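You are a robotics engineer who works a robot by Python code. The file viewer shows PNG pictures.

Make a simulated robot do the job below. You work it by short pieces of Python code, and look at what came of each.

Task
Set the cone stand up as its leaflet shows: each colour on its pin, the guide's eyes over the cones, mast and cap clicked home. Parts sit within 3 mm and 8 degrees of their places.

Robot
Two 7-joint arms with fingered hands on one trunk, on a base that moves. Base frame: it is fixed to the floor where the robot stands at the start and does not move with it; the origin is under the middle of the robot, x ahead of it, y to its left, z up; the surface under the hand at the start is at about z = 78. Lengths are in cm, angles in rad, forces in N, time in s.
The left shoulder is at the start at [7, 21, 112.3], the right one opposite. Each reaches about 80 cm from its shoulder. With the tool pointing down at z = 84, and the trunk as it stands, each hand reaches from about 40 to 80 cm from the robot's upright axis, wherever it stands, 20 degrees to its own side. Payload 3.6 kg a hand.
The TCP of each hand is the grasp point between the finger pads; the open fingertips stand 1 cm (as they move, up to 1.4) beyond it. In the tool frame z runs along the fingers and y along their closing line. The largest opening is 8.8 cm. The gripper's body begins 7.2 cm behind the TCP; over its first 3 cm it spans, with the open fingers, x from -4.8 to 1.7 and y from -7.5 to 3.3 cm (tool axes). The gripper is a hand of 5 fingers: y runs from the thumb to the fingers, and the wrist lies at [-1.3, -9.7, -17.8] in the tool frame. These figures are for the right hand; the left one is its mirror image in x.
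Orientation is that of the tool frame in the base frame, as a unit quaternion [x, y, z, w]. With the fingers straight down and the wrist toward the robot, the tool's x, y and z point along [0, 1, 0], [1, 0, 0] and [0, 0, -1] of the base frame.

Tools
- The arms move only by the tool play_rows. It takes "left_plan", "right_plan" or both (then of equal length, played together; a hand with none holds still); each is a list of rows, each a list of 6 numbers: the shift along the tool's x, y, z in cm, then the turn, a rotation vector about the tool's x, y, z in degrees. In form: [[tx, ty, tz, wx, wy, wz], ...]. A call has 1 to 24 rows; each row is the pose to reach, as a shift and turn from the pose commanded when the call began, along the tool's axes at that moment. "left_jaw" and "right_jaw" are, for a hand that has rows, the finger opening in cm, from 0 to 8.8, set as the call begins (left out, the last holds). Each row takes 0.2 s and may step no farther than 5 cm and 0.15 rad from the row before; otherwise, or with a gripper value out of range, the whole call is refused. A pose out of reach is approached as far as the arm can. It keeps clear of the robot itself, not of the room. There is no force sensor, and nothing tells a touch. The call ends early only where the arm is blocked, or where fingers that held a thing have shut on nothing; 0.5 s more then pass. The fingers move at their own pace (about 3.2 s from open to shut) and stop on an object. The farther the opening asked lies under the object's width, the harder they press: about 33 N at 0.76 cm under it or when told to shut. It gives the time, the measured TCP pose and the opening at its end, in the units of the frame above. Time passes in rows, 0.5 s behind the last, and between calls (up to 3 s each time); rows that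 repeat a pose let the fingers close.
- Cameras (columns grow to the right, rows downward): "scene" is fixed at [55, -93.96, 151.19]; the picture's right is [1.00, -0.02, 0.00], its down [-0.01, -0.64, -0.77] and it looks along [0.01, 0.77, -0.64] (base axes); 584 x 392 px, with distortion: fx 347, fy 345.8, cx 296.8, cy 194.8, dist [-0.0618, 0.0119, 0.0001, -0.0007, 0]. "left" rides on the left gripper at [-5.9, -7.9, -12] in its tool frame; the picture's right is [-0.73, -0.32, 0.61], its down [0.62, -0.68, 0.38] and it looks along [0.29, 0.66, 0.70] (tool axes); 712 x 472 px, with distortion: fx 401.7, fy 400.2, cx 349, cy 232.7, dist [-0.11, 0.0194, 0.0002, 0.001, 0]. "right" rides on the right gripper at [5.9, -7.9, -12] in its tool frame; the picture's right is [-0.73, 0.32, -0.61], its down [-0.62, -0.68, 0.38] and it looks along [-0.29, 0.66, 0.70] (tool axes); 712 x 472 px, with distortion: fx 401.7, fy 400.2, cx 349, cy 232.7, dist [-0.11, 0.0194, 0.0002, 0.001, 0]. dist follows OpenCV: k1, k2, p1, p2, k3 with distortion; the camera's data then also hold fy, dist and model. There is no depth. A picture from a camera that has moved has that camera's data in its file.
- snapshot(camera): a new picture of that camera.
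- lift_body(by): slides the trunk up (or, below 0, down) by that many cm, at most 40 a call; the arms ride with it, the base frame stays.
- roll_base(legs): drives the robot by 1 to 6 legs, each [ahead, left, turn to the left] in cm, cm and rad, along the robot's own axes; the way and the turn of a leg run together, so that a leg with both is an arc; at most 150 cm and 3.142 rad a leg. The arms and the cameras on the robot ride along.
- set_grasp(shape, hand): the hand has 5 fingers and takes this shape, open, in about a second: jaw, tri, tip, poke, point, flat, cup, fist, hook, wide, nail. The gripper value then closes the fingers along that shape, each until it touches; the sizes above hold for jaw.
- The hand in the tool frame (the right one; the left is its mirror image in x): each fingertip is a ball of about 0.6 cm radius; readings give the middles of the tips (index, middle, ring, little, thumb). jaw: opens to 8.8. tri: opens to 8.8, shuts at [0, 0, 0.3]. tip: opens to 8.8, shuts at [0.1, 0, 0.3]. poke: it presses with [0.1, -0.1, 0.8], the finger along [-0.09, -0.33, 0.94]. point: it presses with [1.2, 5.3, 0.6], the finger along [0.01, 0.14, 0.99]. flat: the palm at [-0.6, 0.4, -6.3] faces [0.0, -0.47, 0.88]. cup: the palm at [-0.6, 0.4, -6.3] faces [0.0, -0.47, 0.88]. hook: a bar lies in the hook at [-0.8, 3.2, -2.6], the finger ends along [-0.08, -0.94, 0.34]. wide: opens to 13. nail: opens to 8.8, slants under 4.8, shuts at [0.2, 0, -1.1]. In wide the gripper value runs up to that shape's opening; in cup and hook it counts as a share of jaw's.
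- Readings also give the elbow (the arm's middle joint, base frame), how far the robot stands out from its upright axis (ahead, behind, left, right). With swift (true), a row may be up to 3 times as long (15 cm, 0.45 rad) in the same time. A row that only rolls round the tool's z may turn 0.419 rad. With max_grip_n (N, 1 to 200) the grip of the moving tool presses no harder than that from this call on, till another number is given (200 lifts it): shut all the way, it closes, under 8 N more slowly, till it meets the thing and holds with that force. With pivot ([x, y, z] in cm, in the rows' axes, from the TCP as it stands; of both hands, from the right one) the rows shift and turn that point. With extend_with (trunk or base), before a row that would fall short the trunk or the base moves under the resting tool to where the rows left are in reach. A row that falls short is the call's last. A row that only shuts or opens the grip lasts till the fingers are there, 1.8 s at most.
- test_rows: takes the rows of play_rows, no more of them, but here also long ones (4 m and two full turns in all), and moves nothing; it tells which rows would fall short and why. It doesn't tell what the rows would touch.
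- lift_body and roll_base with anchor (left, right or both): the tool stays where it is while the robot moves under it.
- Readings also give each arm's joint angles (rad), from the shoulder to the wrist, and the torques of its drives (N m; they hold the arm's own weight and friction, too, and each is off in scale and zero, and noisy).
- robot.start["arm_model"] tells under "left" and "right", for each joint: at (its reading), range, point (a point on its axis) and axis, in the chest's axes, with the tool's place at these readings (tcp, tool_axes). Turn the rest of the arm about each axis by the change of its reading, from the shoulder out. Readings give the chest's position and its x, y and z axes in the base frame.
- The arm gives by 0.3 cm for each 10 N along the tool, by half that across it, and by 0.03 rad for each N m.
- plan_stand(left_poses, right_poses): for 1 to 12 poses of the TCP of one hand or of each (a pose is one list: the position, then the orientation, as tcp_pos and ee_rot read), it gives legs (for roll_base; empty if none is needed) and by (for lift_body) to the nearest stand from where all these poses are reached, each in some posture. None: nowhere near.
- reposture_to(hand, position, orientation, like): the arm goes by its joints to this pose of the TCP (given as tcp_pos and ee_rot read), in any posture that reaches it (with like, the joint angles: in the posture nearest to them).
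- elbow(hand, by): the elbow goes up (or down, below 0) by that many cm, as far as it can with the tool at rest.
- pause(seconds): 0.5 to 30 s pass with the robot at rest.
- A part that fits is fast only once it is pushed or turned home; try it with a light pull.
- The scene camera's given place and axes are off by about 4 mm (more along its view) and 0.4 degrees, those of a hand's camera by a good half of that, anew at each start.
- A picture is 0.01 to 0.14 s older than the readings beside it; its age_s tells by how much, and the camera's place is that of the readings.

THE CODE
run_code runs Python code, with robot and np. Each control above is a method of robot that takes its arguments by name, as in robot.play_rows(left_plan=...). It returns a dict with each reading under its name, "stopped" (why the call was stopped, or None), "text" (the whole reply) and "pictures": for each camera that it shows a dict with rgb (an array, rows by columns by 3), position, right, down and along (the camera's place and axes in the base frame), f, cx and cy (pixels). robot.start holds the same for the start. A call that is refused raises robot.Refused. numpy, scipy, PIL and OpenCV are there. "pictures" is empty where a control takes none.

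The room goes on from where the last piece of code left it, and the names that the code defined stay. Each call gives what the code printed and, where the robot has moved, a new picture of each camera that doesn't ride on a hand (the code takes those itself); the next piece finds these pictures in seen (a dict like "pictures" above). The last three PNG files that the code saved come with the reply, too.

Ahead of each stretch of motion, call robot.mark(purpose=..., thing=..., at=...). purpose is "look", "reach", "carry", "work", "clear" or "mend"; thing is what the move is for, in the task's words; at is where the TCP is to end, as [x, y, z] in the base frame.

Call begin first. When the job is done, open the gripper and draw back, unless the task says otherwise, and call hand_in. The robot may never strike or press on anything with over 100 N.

Request:
begin()

```text
The code runs in /workdir/runs/start0.
clock: 0.0
left_tcp_pos: [34.51, 44.76, 111.28]
left_ee_rot: [0.707, 0.707, 0.0, 0.0]
left_opening: 8.77
left_shape: jaw
left_fingertips: [[-0.52, 4.9, 0.21], [0.89, 4.95, 0.27], [2.3, 4.94, -0.02], [3.65, 4.83, -1.64], [0.02, -5.0, 0.12]]
left_joint angles: [0.855, 2.217, -0.599, 2.103, 2.023, -1.012, 0.134]
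left_joint torques: [0.97, 9.16, 3.35, -1.92, -0.01, 0.59, -0.01]
left_elbow: [-4.46, 46.48, 125.41]
right_tcp_pos: [56.83, 1.2, 111.67]
right_ee_rot: [0.708, 0.706, -0.001, 0.0]
right_opening: 8.79
right_shape: jaw
right_fingertips: [[0.55, 4.88, 0.13], [-0.92, 4.99, 0.28], [-2.3, 4.96, -0.03], [-3.61, 4.83, -1.63], [-0.02, -5.03, 0.11]]
right_joint angles: [2.053, 0.264, -1.674, 1.473, -1.716, 1.41, -1.913]
right_joint torques: [13.9, 1.04, 4.29, -1.41, -0.39, -0.37, 0.02]
right_elbow: [33.93, -26.31, 126.19]
trunk travel left (down, up): [-65.9, 28.1]
robot x, y, heading: [0.27, -0.09, -0.003]
stands out: [63.2, 26.7, 54.0, 32.5]
chest position: [0.3, 0.13, 112.35]
chest axes: [[1.0, 0.0, -0.0019], [0.0, 1.0, -0.0015], [0.0019, 0.0015, 1.0]]
at 0 s; pictures: scene
```

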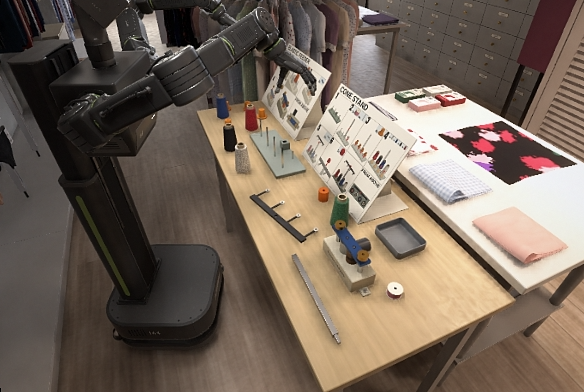

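```python
from PIL import Image
import cv2, os
print(robot.start.keys())
print(robot.start['arm_model'])
P={}
for c in ['scene','left','right']:
    r=robot.snapshot(camera=c)
    p=r['pictures'][c]; P[c]=p
    print({k:v for k,v in p.items() if k!='rgb'})
    im=Image.fromarray(p['rgb'])
    im.resize((im.width*2,im.height*2),Image.LANCZOS).save(c+'.png')
print(r['text'])
```

```text
dict_keys(['stopped', 'text', 'clock', 'left_tcp_pos', 'left_ee_rot', 'left_opening', 'left_shape', 'left_fingertips', 'left_joint angles', 'left_joint torques', 'left_elbow', 'right_tcp_pos', 'right_ee_rot', 'right_opening', 'right_shape', 'right_fingertips', 'right_joint angles', 'right_joint torques', 'right_elbow', 'trunk travel left (down, up)', 'robot x, y, heading', 'stands out', 'chest position', 'chest axes', 'pictures', 'arm_model'])
{'left': {'at': [0.85591, 2.21692, -0.59847, 2.10295, 2.02301, -1.01194, 0.13369], 'range': [[-1.15192, 2.96706], [-0.40143, 2.56563], [-2.56563, 2.56563], [0.03491, 2.51327], [-2.86234, 2.86234], [-1.41372, 1.41372], [-3.00197, 3.00197]], 'point': [[6.79, 14.07, 0.05], [6.79, 20.87, 0.06], [2.6, 28.21, 3.69], [-4.62, 46.33, 13.14], [4.77, 47.78, 15.41], [24.37, 45.54, 17.09], [27.69, 45.55, 12.71]], 'axis': [[0.0, -1.0, -0.0015], [0.6541, -0.0011, 0.7564], [0.4554, -0.7979, -0.395], [0.1304, 0.4986, -0.857], [-0.99, 0.113, -0.0849], [-0.106, -0.9909, -0.0828], [-0.6042, -0.002, 0.7968]], 'slides': [False, False, False, False, False, False, False], 'tcp': [34.11, 44.32, -0.67], 'tool_axes': [[-0.0002, 1.0, 0.0023], [1.0, 0.0002, 0.003], [0.003, 0.0023, -1.0]]}, 'right': {'at': [2.05303, 0.26442, -1.67429, 1.47306, -1.71636, 1.41092, -1.91201], 'range': [[-1.15192, 2.96706], [-0.40143, 2.56563], [-2.56563, 2.56563], [0.03491, 2.51327], [-2.86234, 2.86234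], [-1.41372, 1.41372], [-3.00197, 3.00197]], 'point': [[6.79, -14.4, 0.01], [6.79, -21.19, 0.0], [14.65, -23.6, 4.13], [33.8, -26.43, 13.86], [39.56, -18.8, 15.84], [46.69, -0.38, 17.32], [50.01, -0.38, 12.94]], 'axis': [[0.0, -1.0, -0.0015], [0.4654, 0.0013, -0.8851], [0.8543, -0.262, 0.4489], [-0.439, 0.0984, 0.8931], [0.3601, 0.9299, 0.0746], [-0.7508, 0.3363, -0.5685], [0.604, 0.0012, -0.797]], 'slides': [False, False, False, False, False, False, False], 'tcp': [56.43, 0.91, -0.43], 'tool_axes': [[0.0007, 1.0, 0.002], [1.0, -0.0007, 0.0028], [0.0028, 0.002, -1.0]]}}
{'position': array([ 55.  , -93.96, 151.19]), 'right': array([ 0.9998, -0.0185,  0.    ]), 'down': array([-0.0118, -0.6379, -0.77  ]), 'along': array([ 0.0143,  0.7699, -0.638 ]), 'f': 347.0, 'cx': 296.8, 'cy': 194.8, 'fy': 345.8, 'dist': array([-0.0618,  0.0119,  0.0001, -0.0007,  0.    ]), 'model': 'radial', 'age_s': 0.097}
{'position': array([ 26.65,  38.73, 123.28]), 'right': array([-0.3228, -0.7267, -0.6064]), 'down': array([-0.682 ,  0.6229, -0.3834]), 'along': array([ 0.6563,  0.2898, -0.6967]), 'f': 401.7, 'cx': 349.0, 'cy': 232.7, 'fy': 400.2, 'dist': array([-0.11  ,  0.0194,  0.0002,  0.001 ,  0.    ]), 'model': 'radial', 'age_s': 0.117}
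{'position': array([ 48.85,   7.13, 123.71]), 'right': array([ 0.3238, -0.726 ,  0.6066]), 'down': array([-0.6823, -0.6234, -0.3819]), 'along': array([ 0.6555, -0.2901, -0.6973]), 'f': 401.7, 'cx': 349.0, 'cy': 232.7, 'fy': 400.2, 'dist': array([-0.11  ,  0.0194,  0.0002,  0.001 ,  0.    ]), 'model': 'radial', 'age_s': 0.116}
taken
at 0 s; pictures: scene.png, left.png, right.png
```

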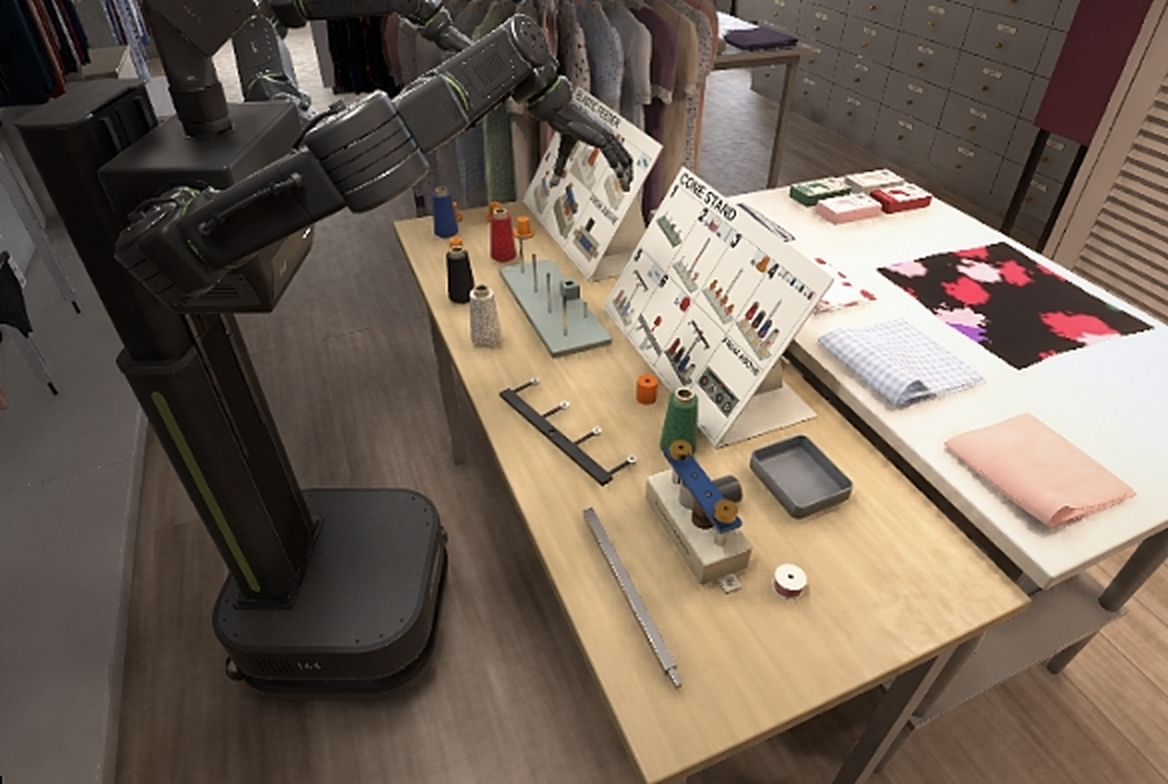

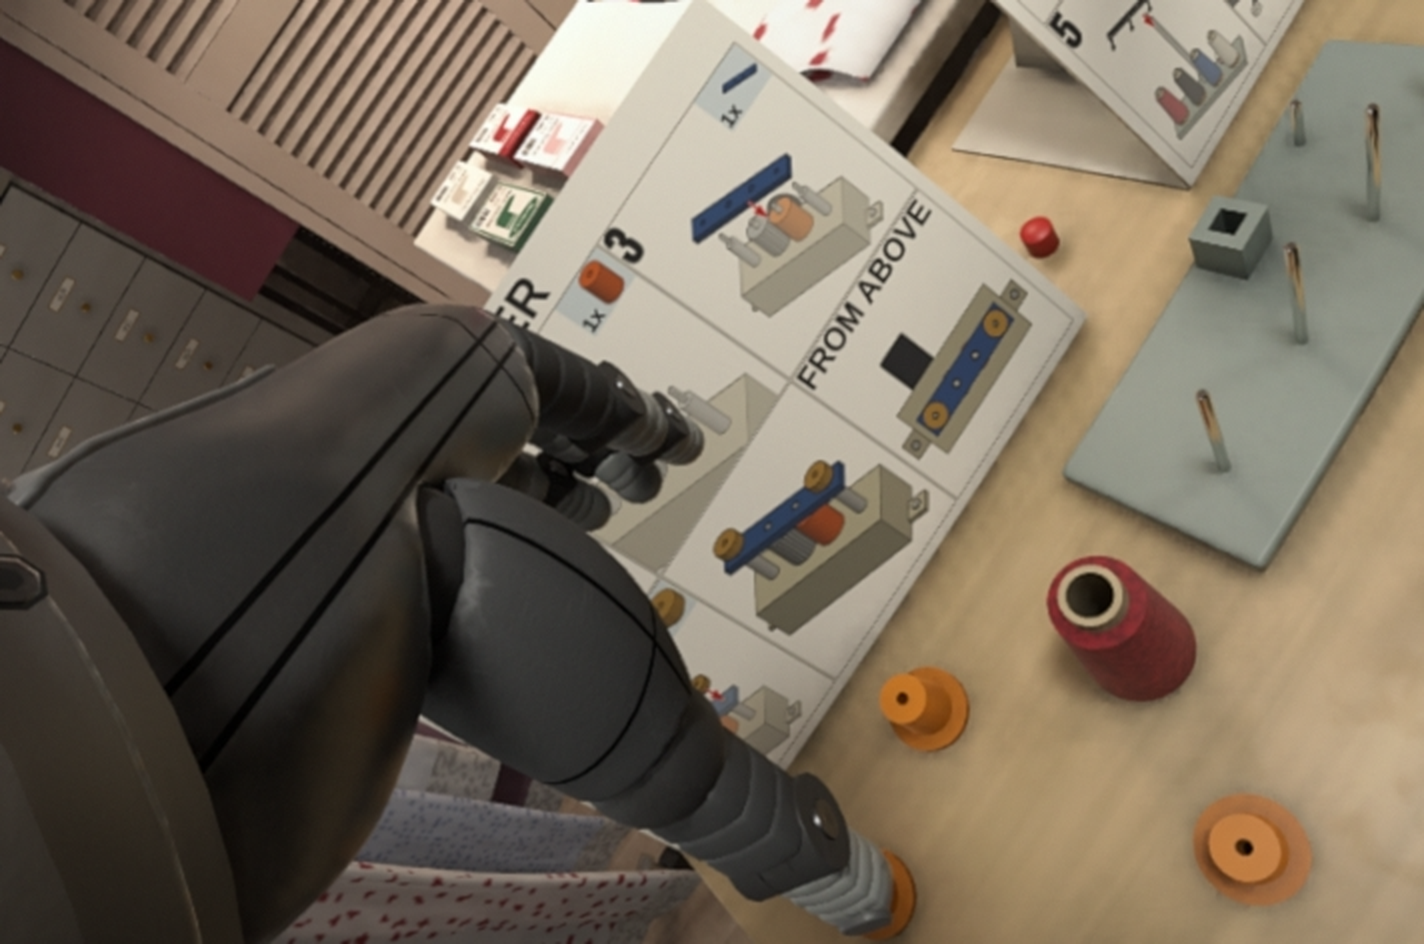

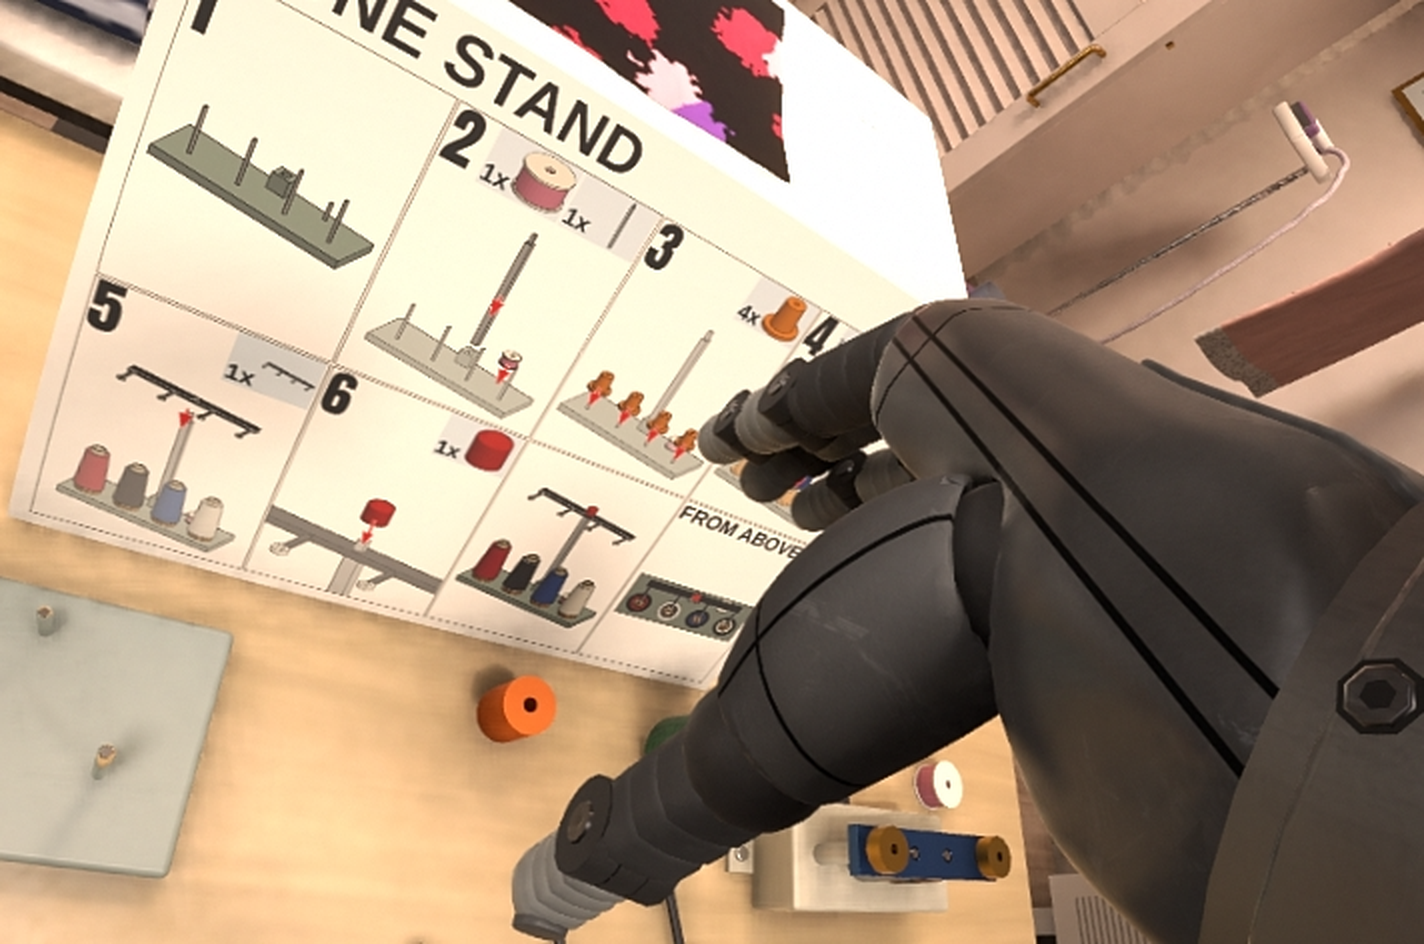

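```python
def crop(p,box,s,name):
    im=Image.fromarray(p['rgb'] if isinstance(p,dict) else p).crop(box)
    im=im.resize((int(im.width*s),int(im.height*s)),Image.BICUBIC); im.save(name); return im
def avg(c,n=8):
    L=[robot.snapshot(camera=c)['pictures'][c] for i in range(n)]
    p=dict(L[-1]); p['rgb']=np.clip(np.mean([l['rgb'].astype(float) for l in L],0)+.5,0,255).astype(np.uint8)
    return p
for c in ['scene','left','right']: P[c]=avg(c)
P0=dict(P)
crop(P['right'],(150,20,440,260),5,'a.png')
crop(P['right'],(0,130,410,350),3.6,'b.png')
crop(P['scene'],(190,70,440,360),4.5,'c.png')
```

```text
at 0 s; pictures: a.png, b.png, c.png
```

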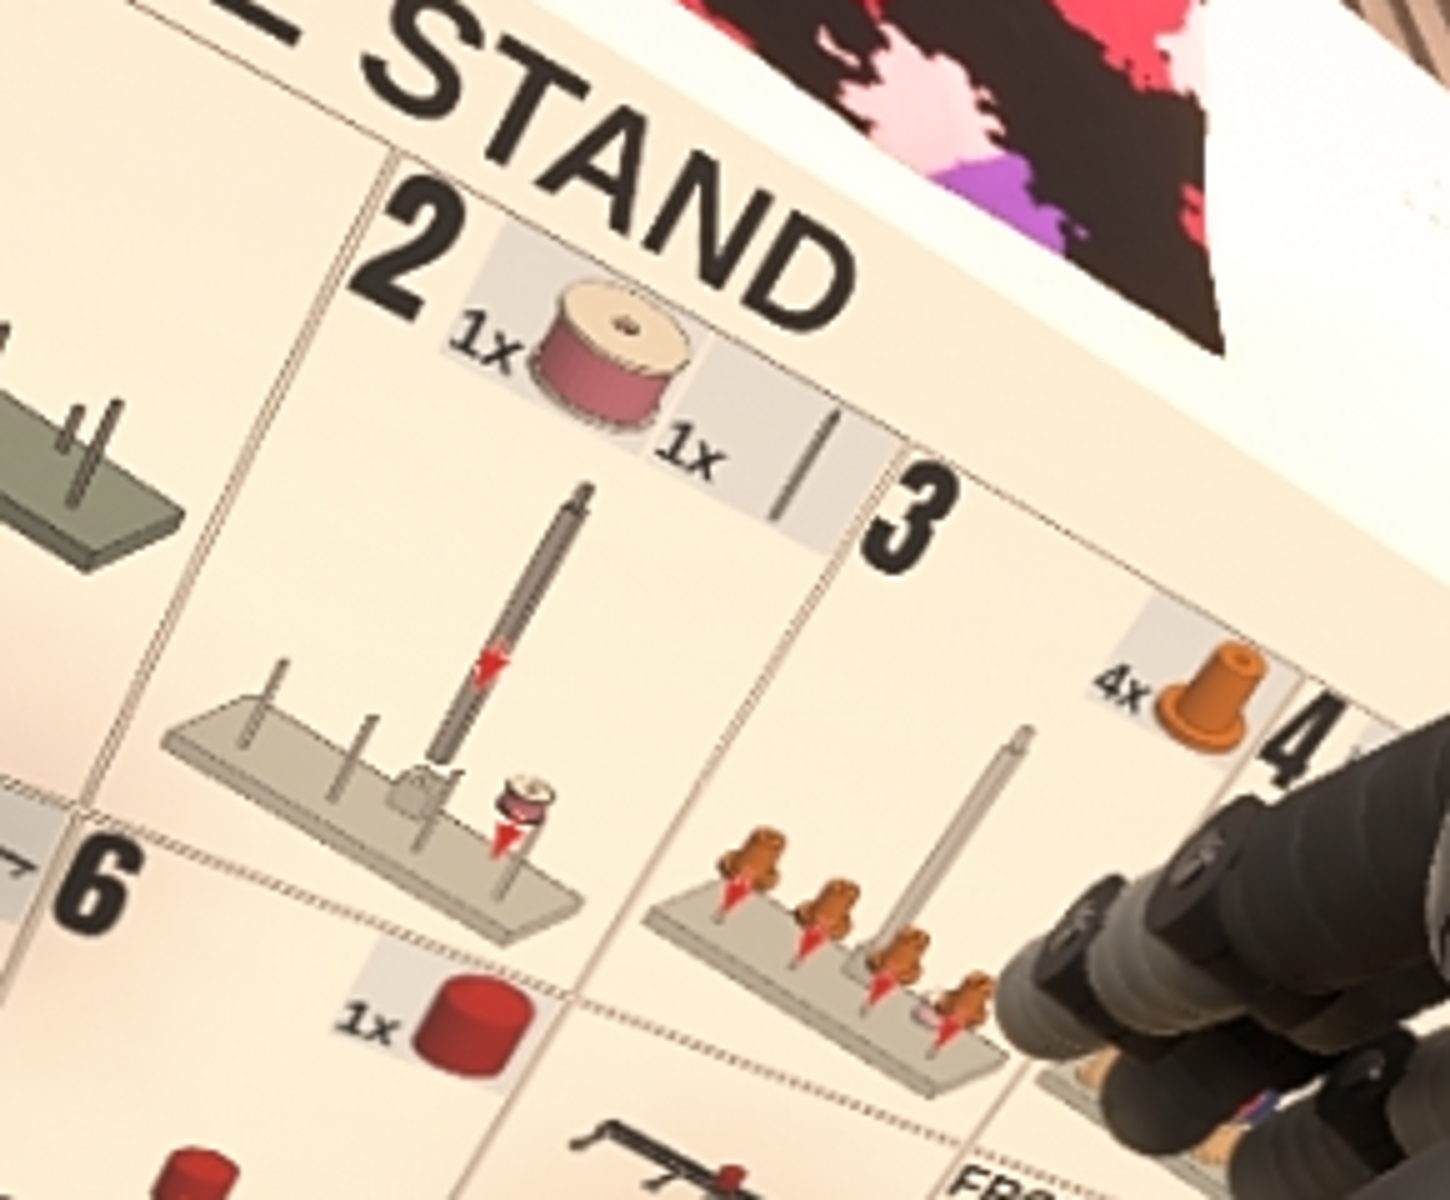

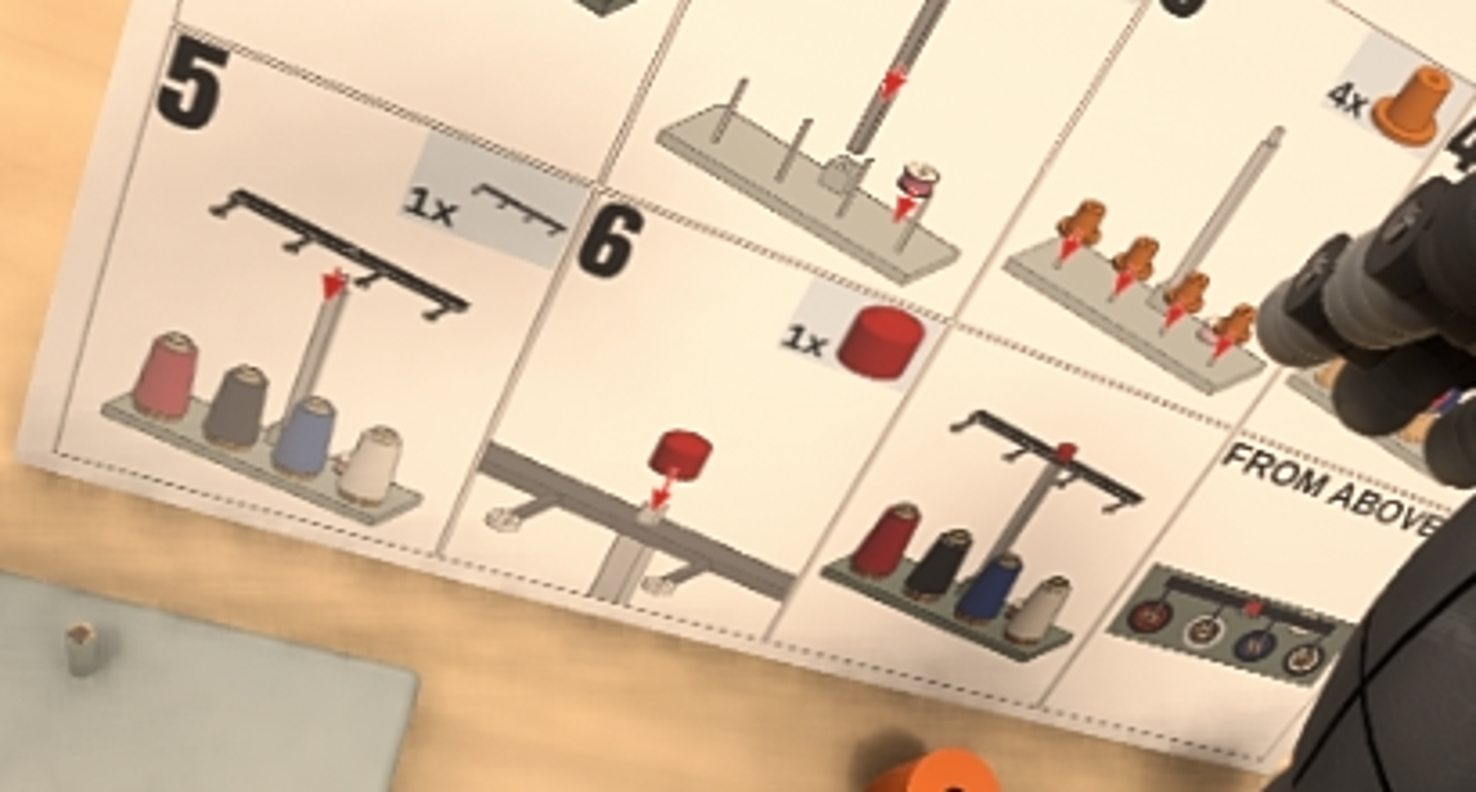

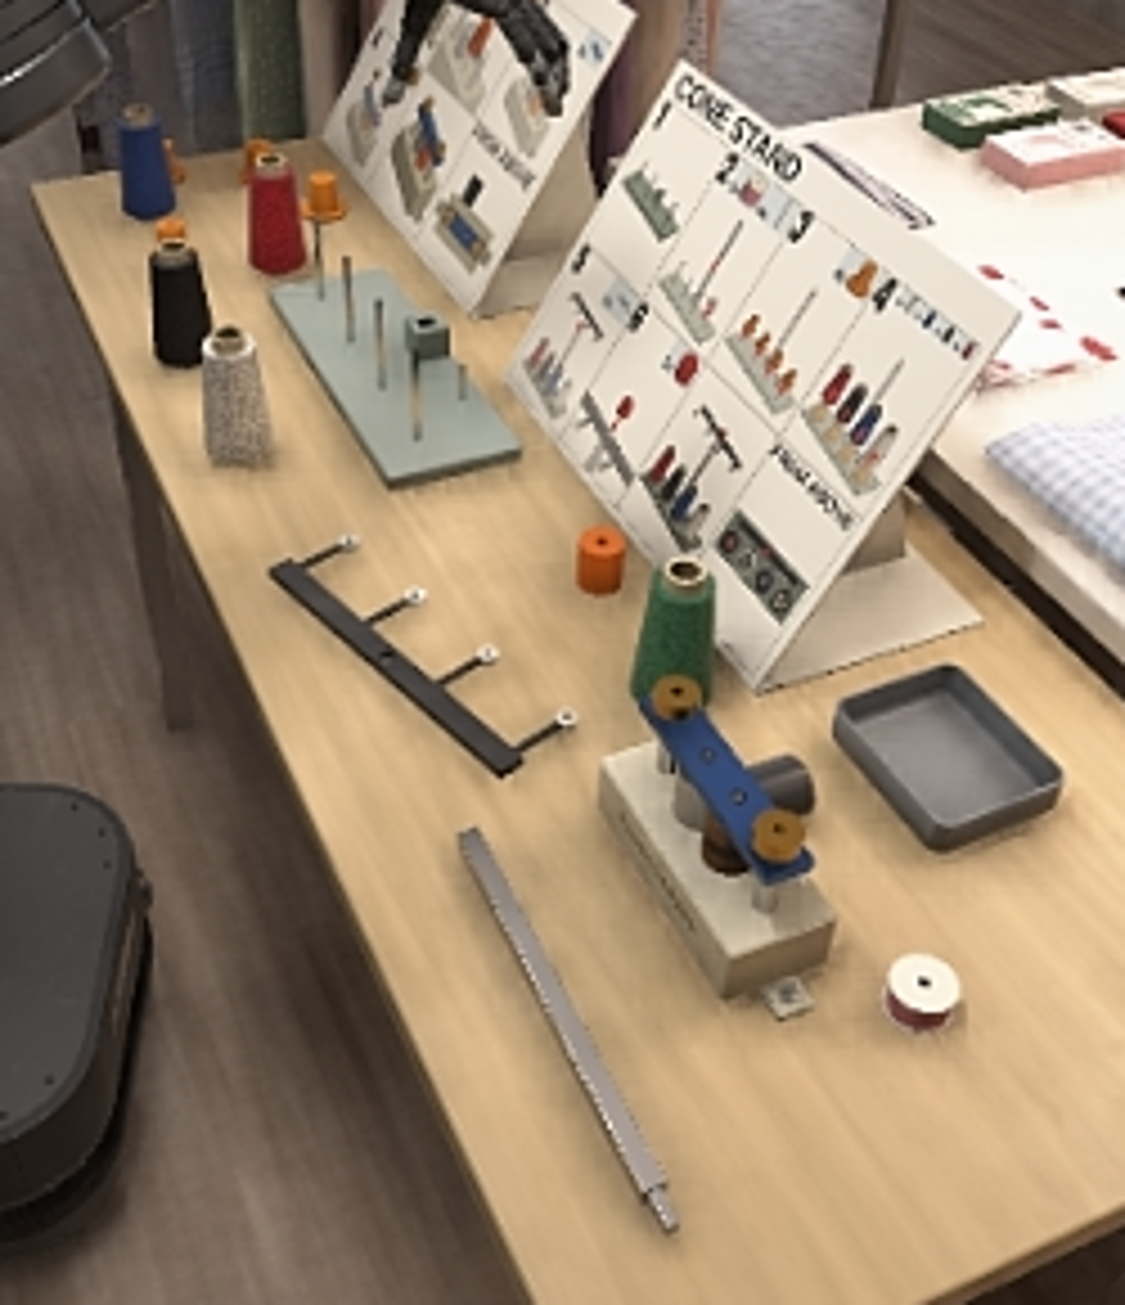

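```python
from scipy.spatial.transform import Rotation as Rot, Slerp
from scipy.optimize import least_squares
from PIL import ImageDraw
np.set_printoptions(precision=3,suppress=True,linewidth=160)
def Kof(p): return np.array([[p['f'],0,p['cx']],[0,p['fy'],p['cy']],[0,0,1.]])
def Rof(p):
    M=np.array([p['right'],p['down'],p['along']],float).T
    u,s,vt=np.linalg.svd(M); return u@vt
def ray(p,uv):
    x=cv2.undistortPointsIter(np.array([[uv]],float),Kof(p),np.array(p['dist'],float),None,None,(3,50,1e-10))[0,0]
    d=Rof(p)@np.array([x[0],x[1],1]); return np.array(p['position'],float),d/np.linalg.norm(d)
def onz(p,uv,z):
    o,d=ray(p,uv); return o+d*(z-o[2])/d[2]
def proj(p,X):
    X=np.atleast_2d(np.array(X,float)); c=(X-p['position'])@Rof(p)
    x=c[:,0]/c[:,2]; y=c[:,1]/c[:,2]; k1,k2,p1,p2,k3=p['dist']; r2=x*x+y*y
    g=1+k1*r2+k2*r2*r2+k3*r2**3
    xd=x*g+2*p1*x*y+p2*(r2+2*x*x); yd=y*g+p1*(r2+2*y*y)+2*p2*x*y
    return np.stack([xd*p['f']+p['cx'],yd*p['fy']+p['cy']],1)
def tri(obs):
    A=np.zeros((3,3));b=np.zeros(3)
    for p,uv in obs:
        o,d=ray(p,uv); M=np.eye(3)-np.outer(d,d); A+=M; b+=M@o
    X=np.linalg.solve(A,b)
    X=least_squares(lambda X:np.concatenate([proj(p,X)[0]-uv for p,uv in obs]),X).x
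    return X,[np.round(proj(p,X)[0]-uv,1) for p,uv in obs]
def gcrop(p,box,s,name,step=10,pts=None,lines=None):
    rgb=p['rgb'] if isinstance(p,dict) else p
    im=Image.fromarray(rgb).crop(box); im=im.resize((int(im.width*s),int(im.height*s)),Image.BICUBIC)
    d=ImageDraw.Draw(im,'RGBA')
    f=lambda u,v:((u-box[0]+.5)*s,(v-box[1]+.5)*s)
    if step:
        for u in range((box[0]//step+1)*step,box[2],step):
            x=f(u,0)[0]; d.line([(x,0),(x,8)],fill=(0,255,255,255)); d.text((x+2,8),str(u),fill=(0,255,255,255))
            for v in range((box[1]//step+1)*step,box[3],step):
                y=f(0,v)[1]; d.line([(x-2,y),(x+2,y)],fill=(0,255,255,200)); d.line([(x,y-2),(x,y+2)],fill=(0,255,255,200))
        for v in range((box[1]//step+1)*step,box[3],step):
            y=f(0,v)[1]; d.line([(0,y),(8,y)],fill=(0,255,255,255)); d.text((10,y-5),str(v),fill=(0,255,255,255))
    if pts is not None:
        for u,v in pts:
            x,y=f(u,v); d.ellipse([x-1.5,y-1.5,x+1.5,y+1.5],fill=(0,255,0,255))
    if lines is not None:
        for L in lines:
            d.line([f(u,v) for u,v in L],fill=(0,255,0,200),width=1)
    if name: im.save(name)
    return im
gcrop(P['left'],(490,0,712,300),5,'a.png')
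gcrop(P['left'],(400,260,712,472),4.5,'b.png')
gcrop(P['scene'],(195,80,325,190),11,'c.png')
```

```text
at 0 s; pictures: a.png, b.png, c.png
```

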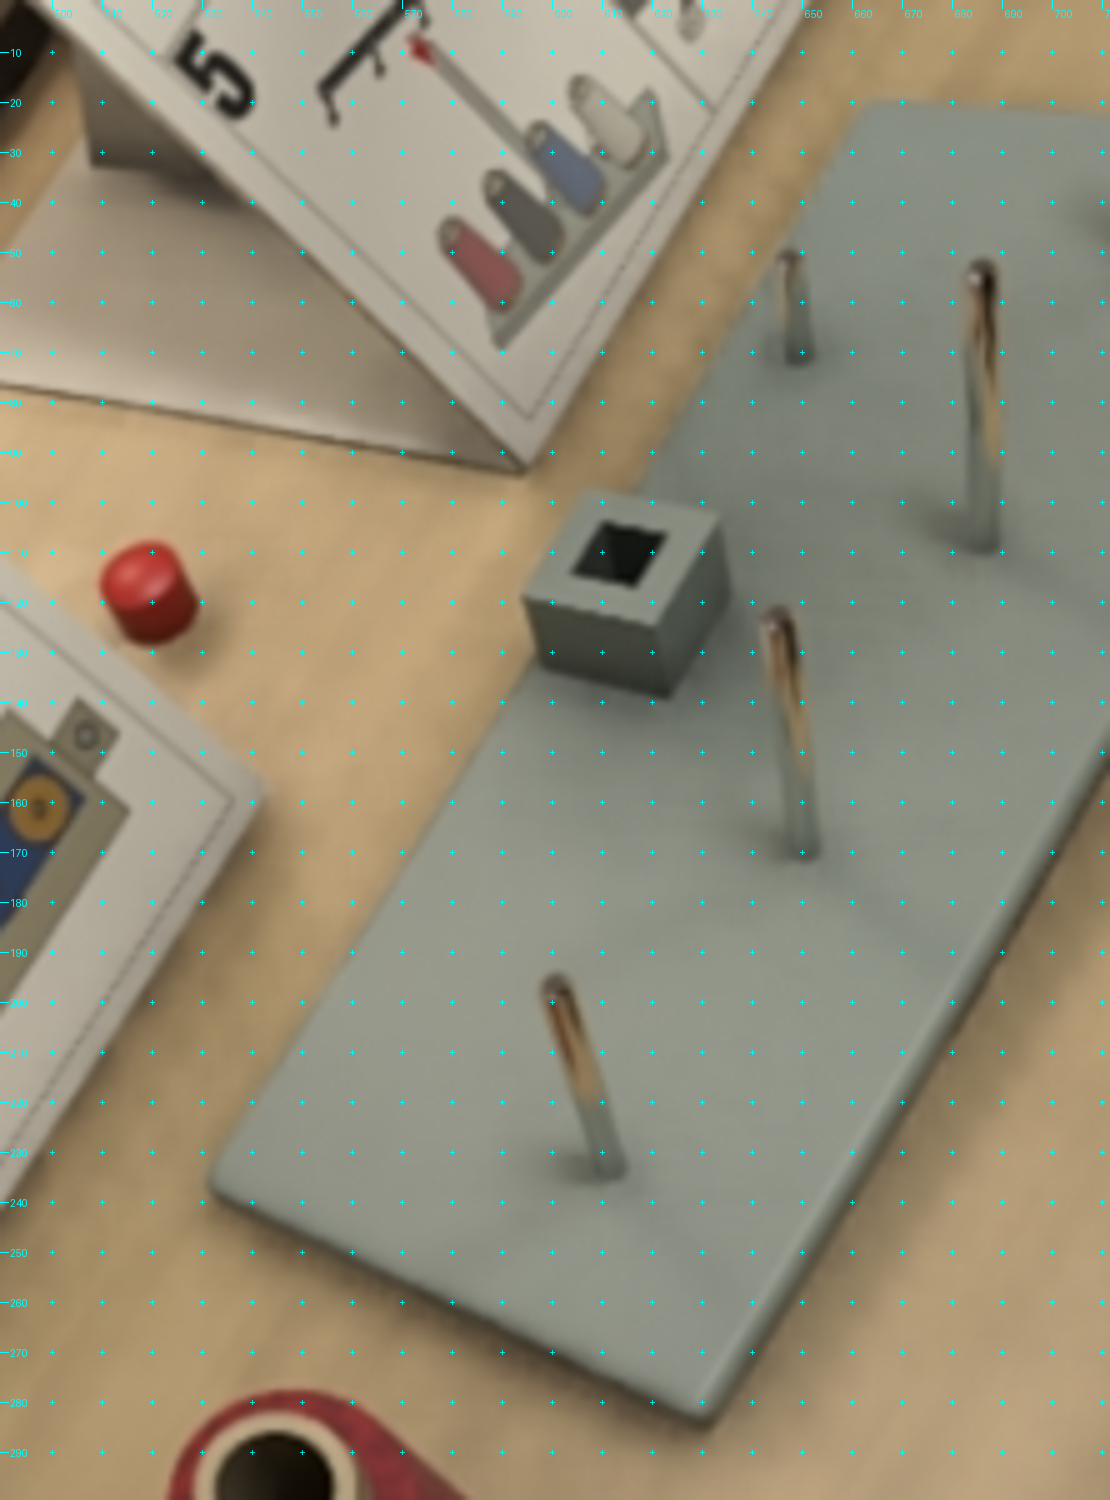

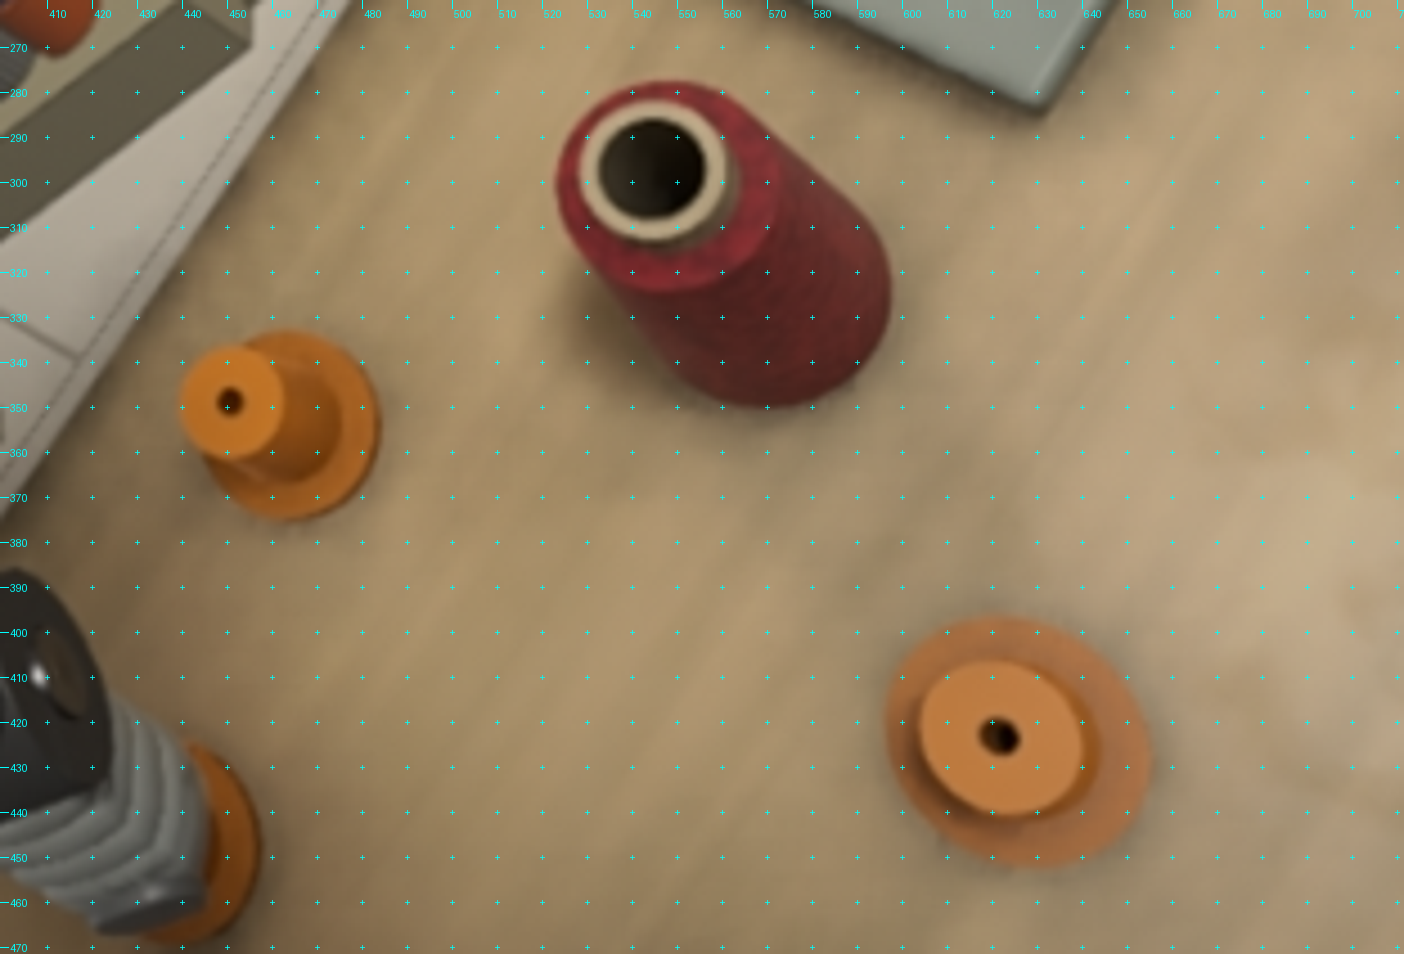

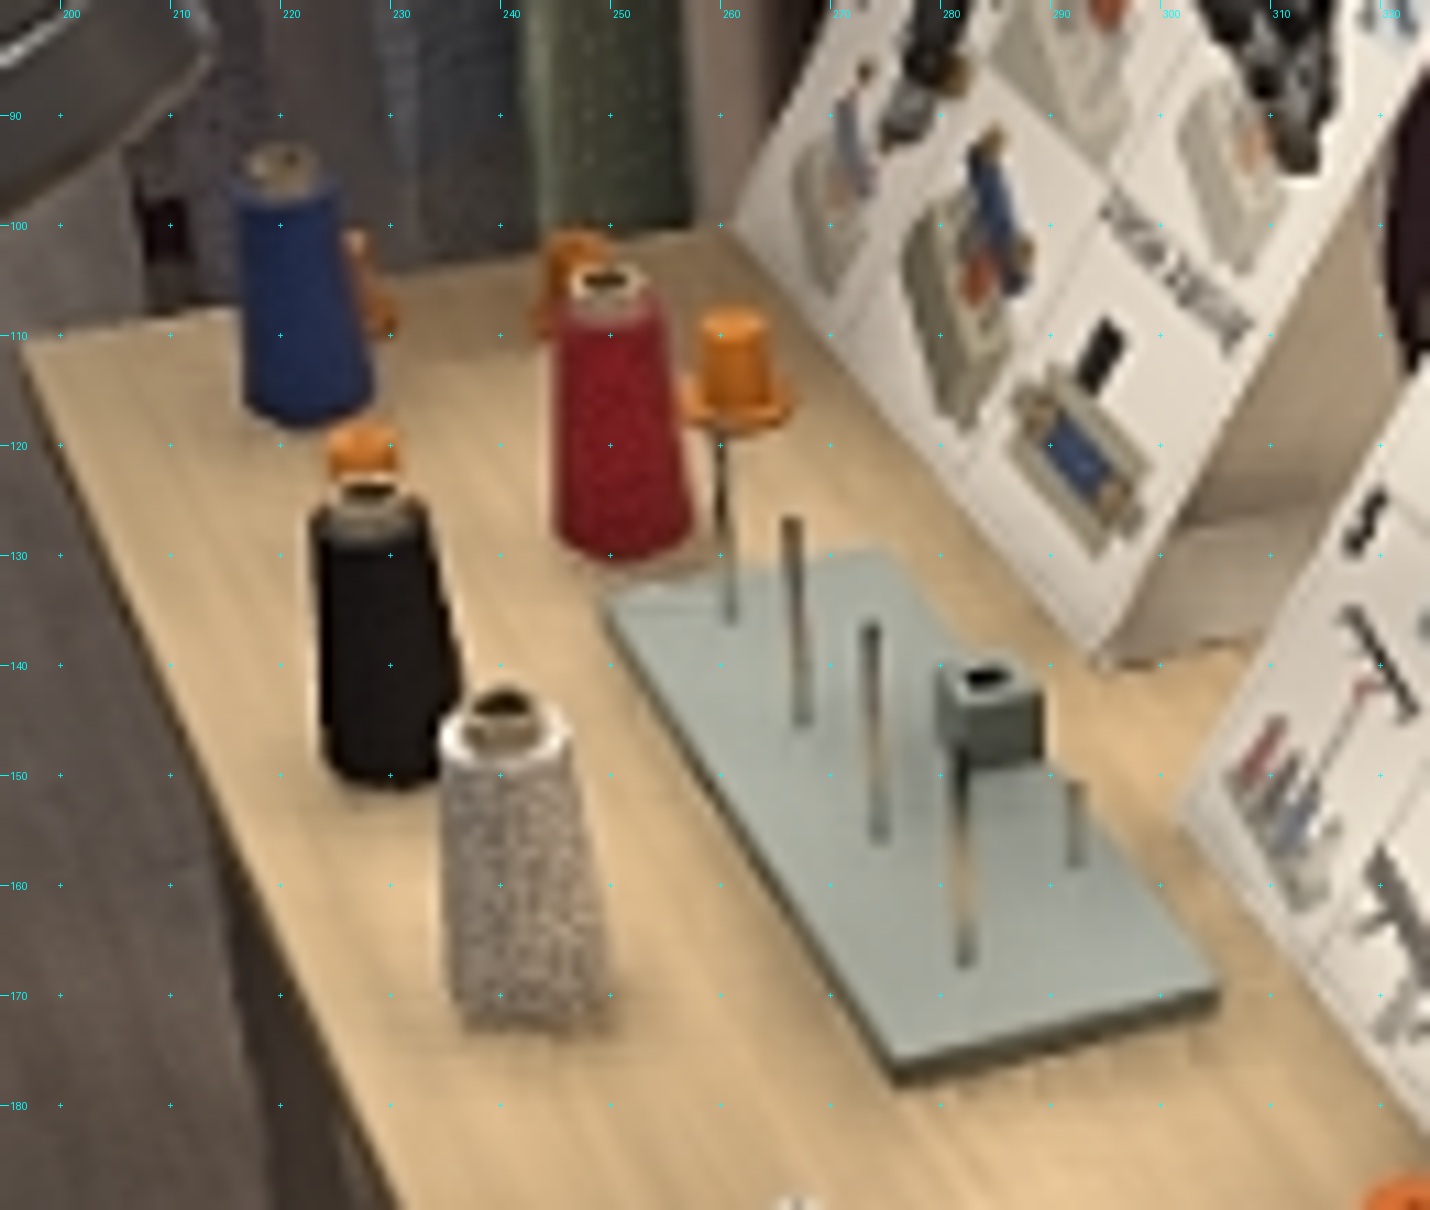

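```python
gcrop(P['right'],(0,270,300,472),5,'a.png')
gcrop(P['scene'],(240,180,360,260),11,'b.png')
gcrop(P['scene'],(280,240,420,355),10,'c.png')
```

```text
at 0 s; pictures: a.png, b.png, c.png
```

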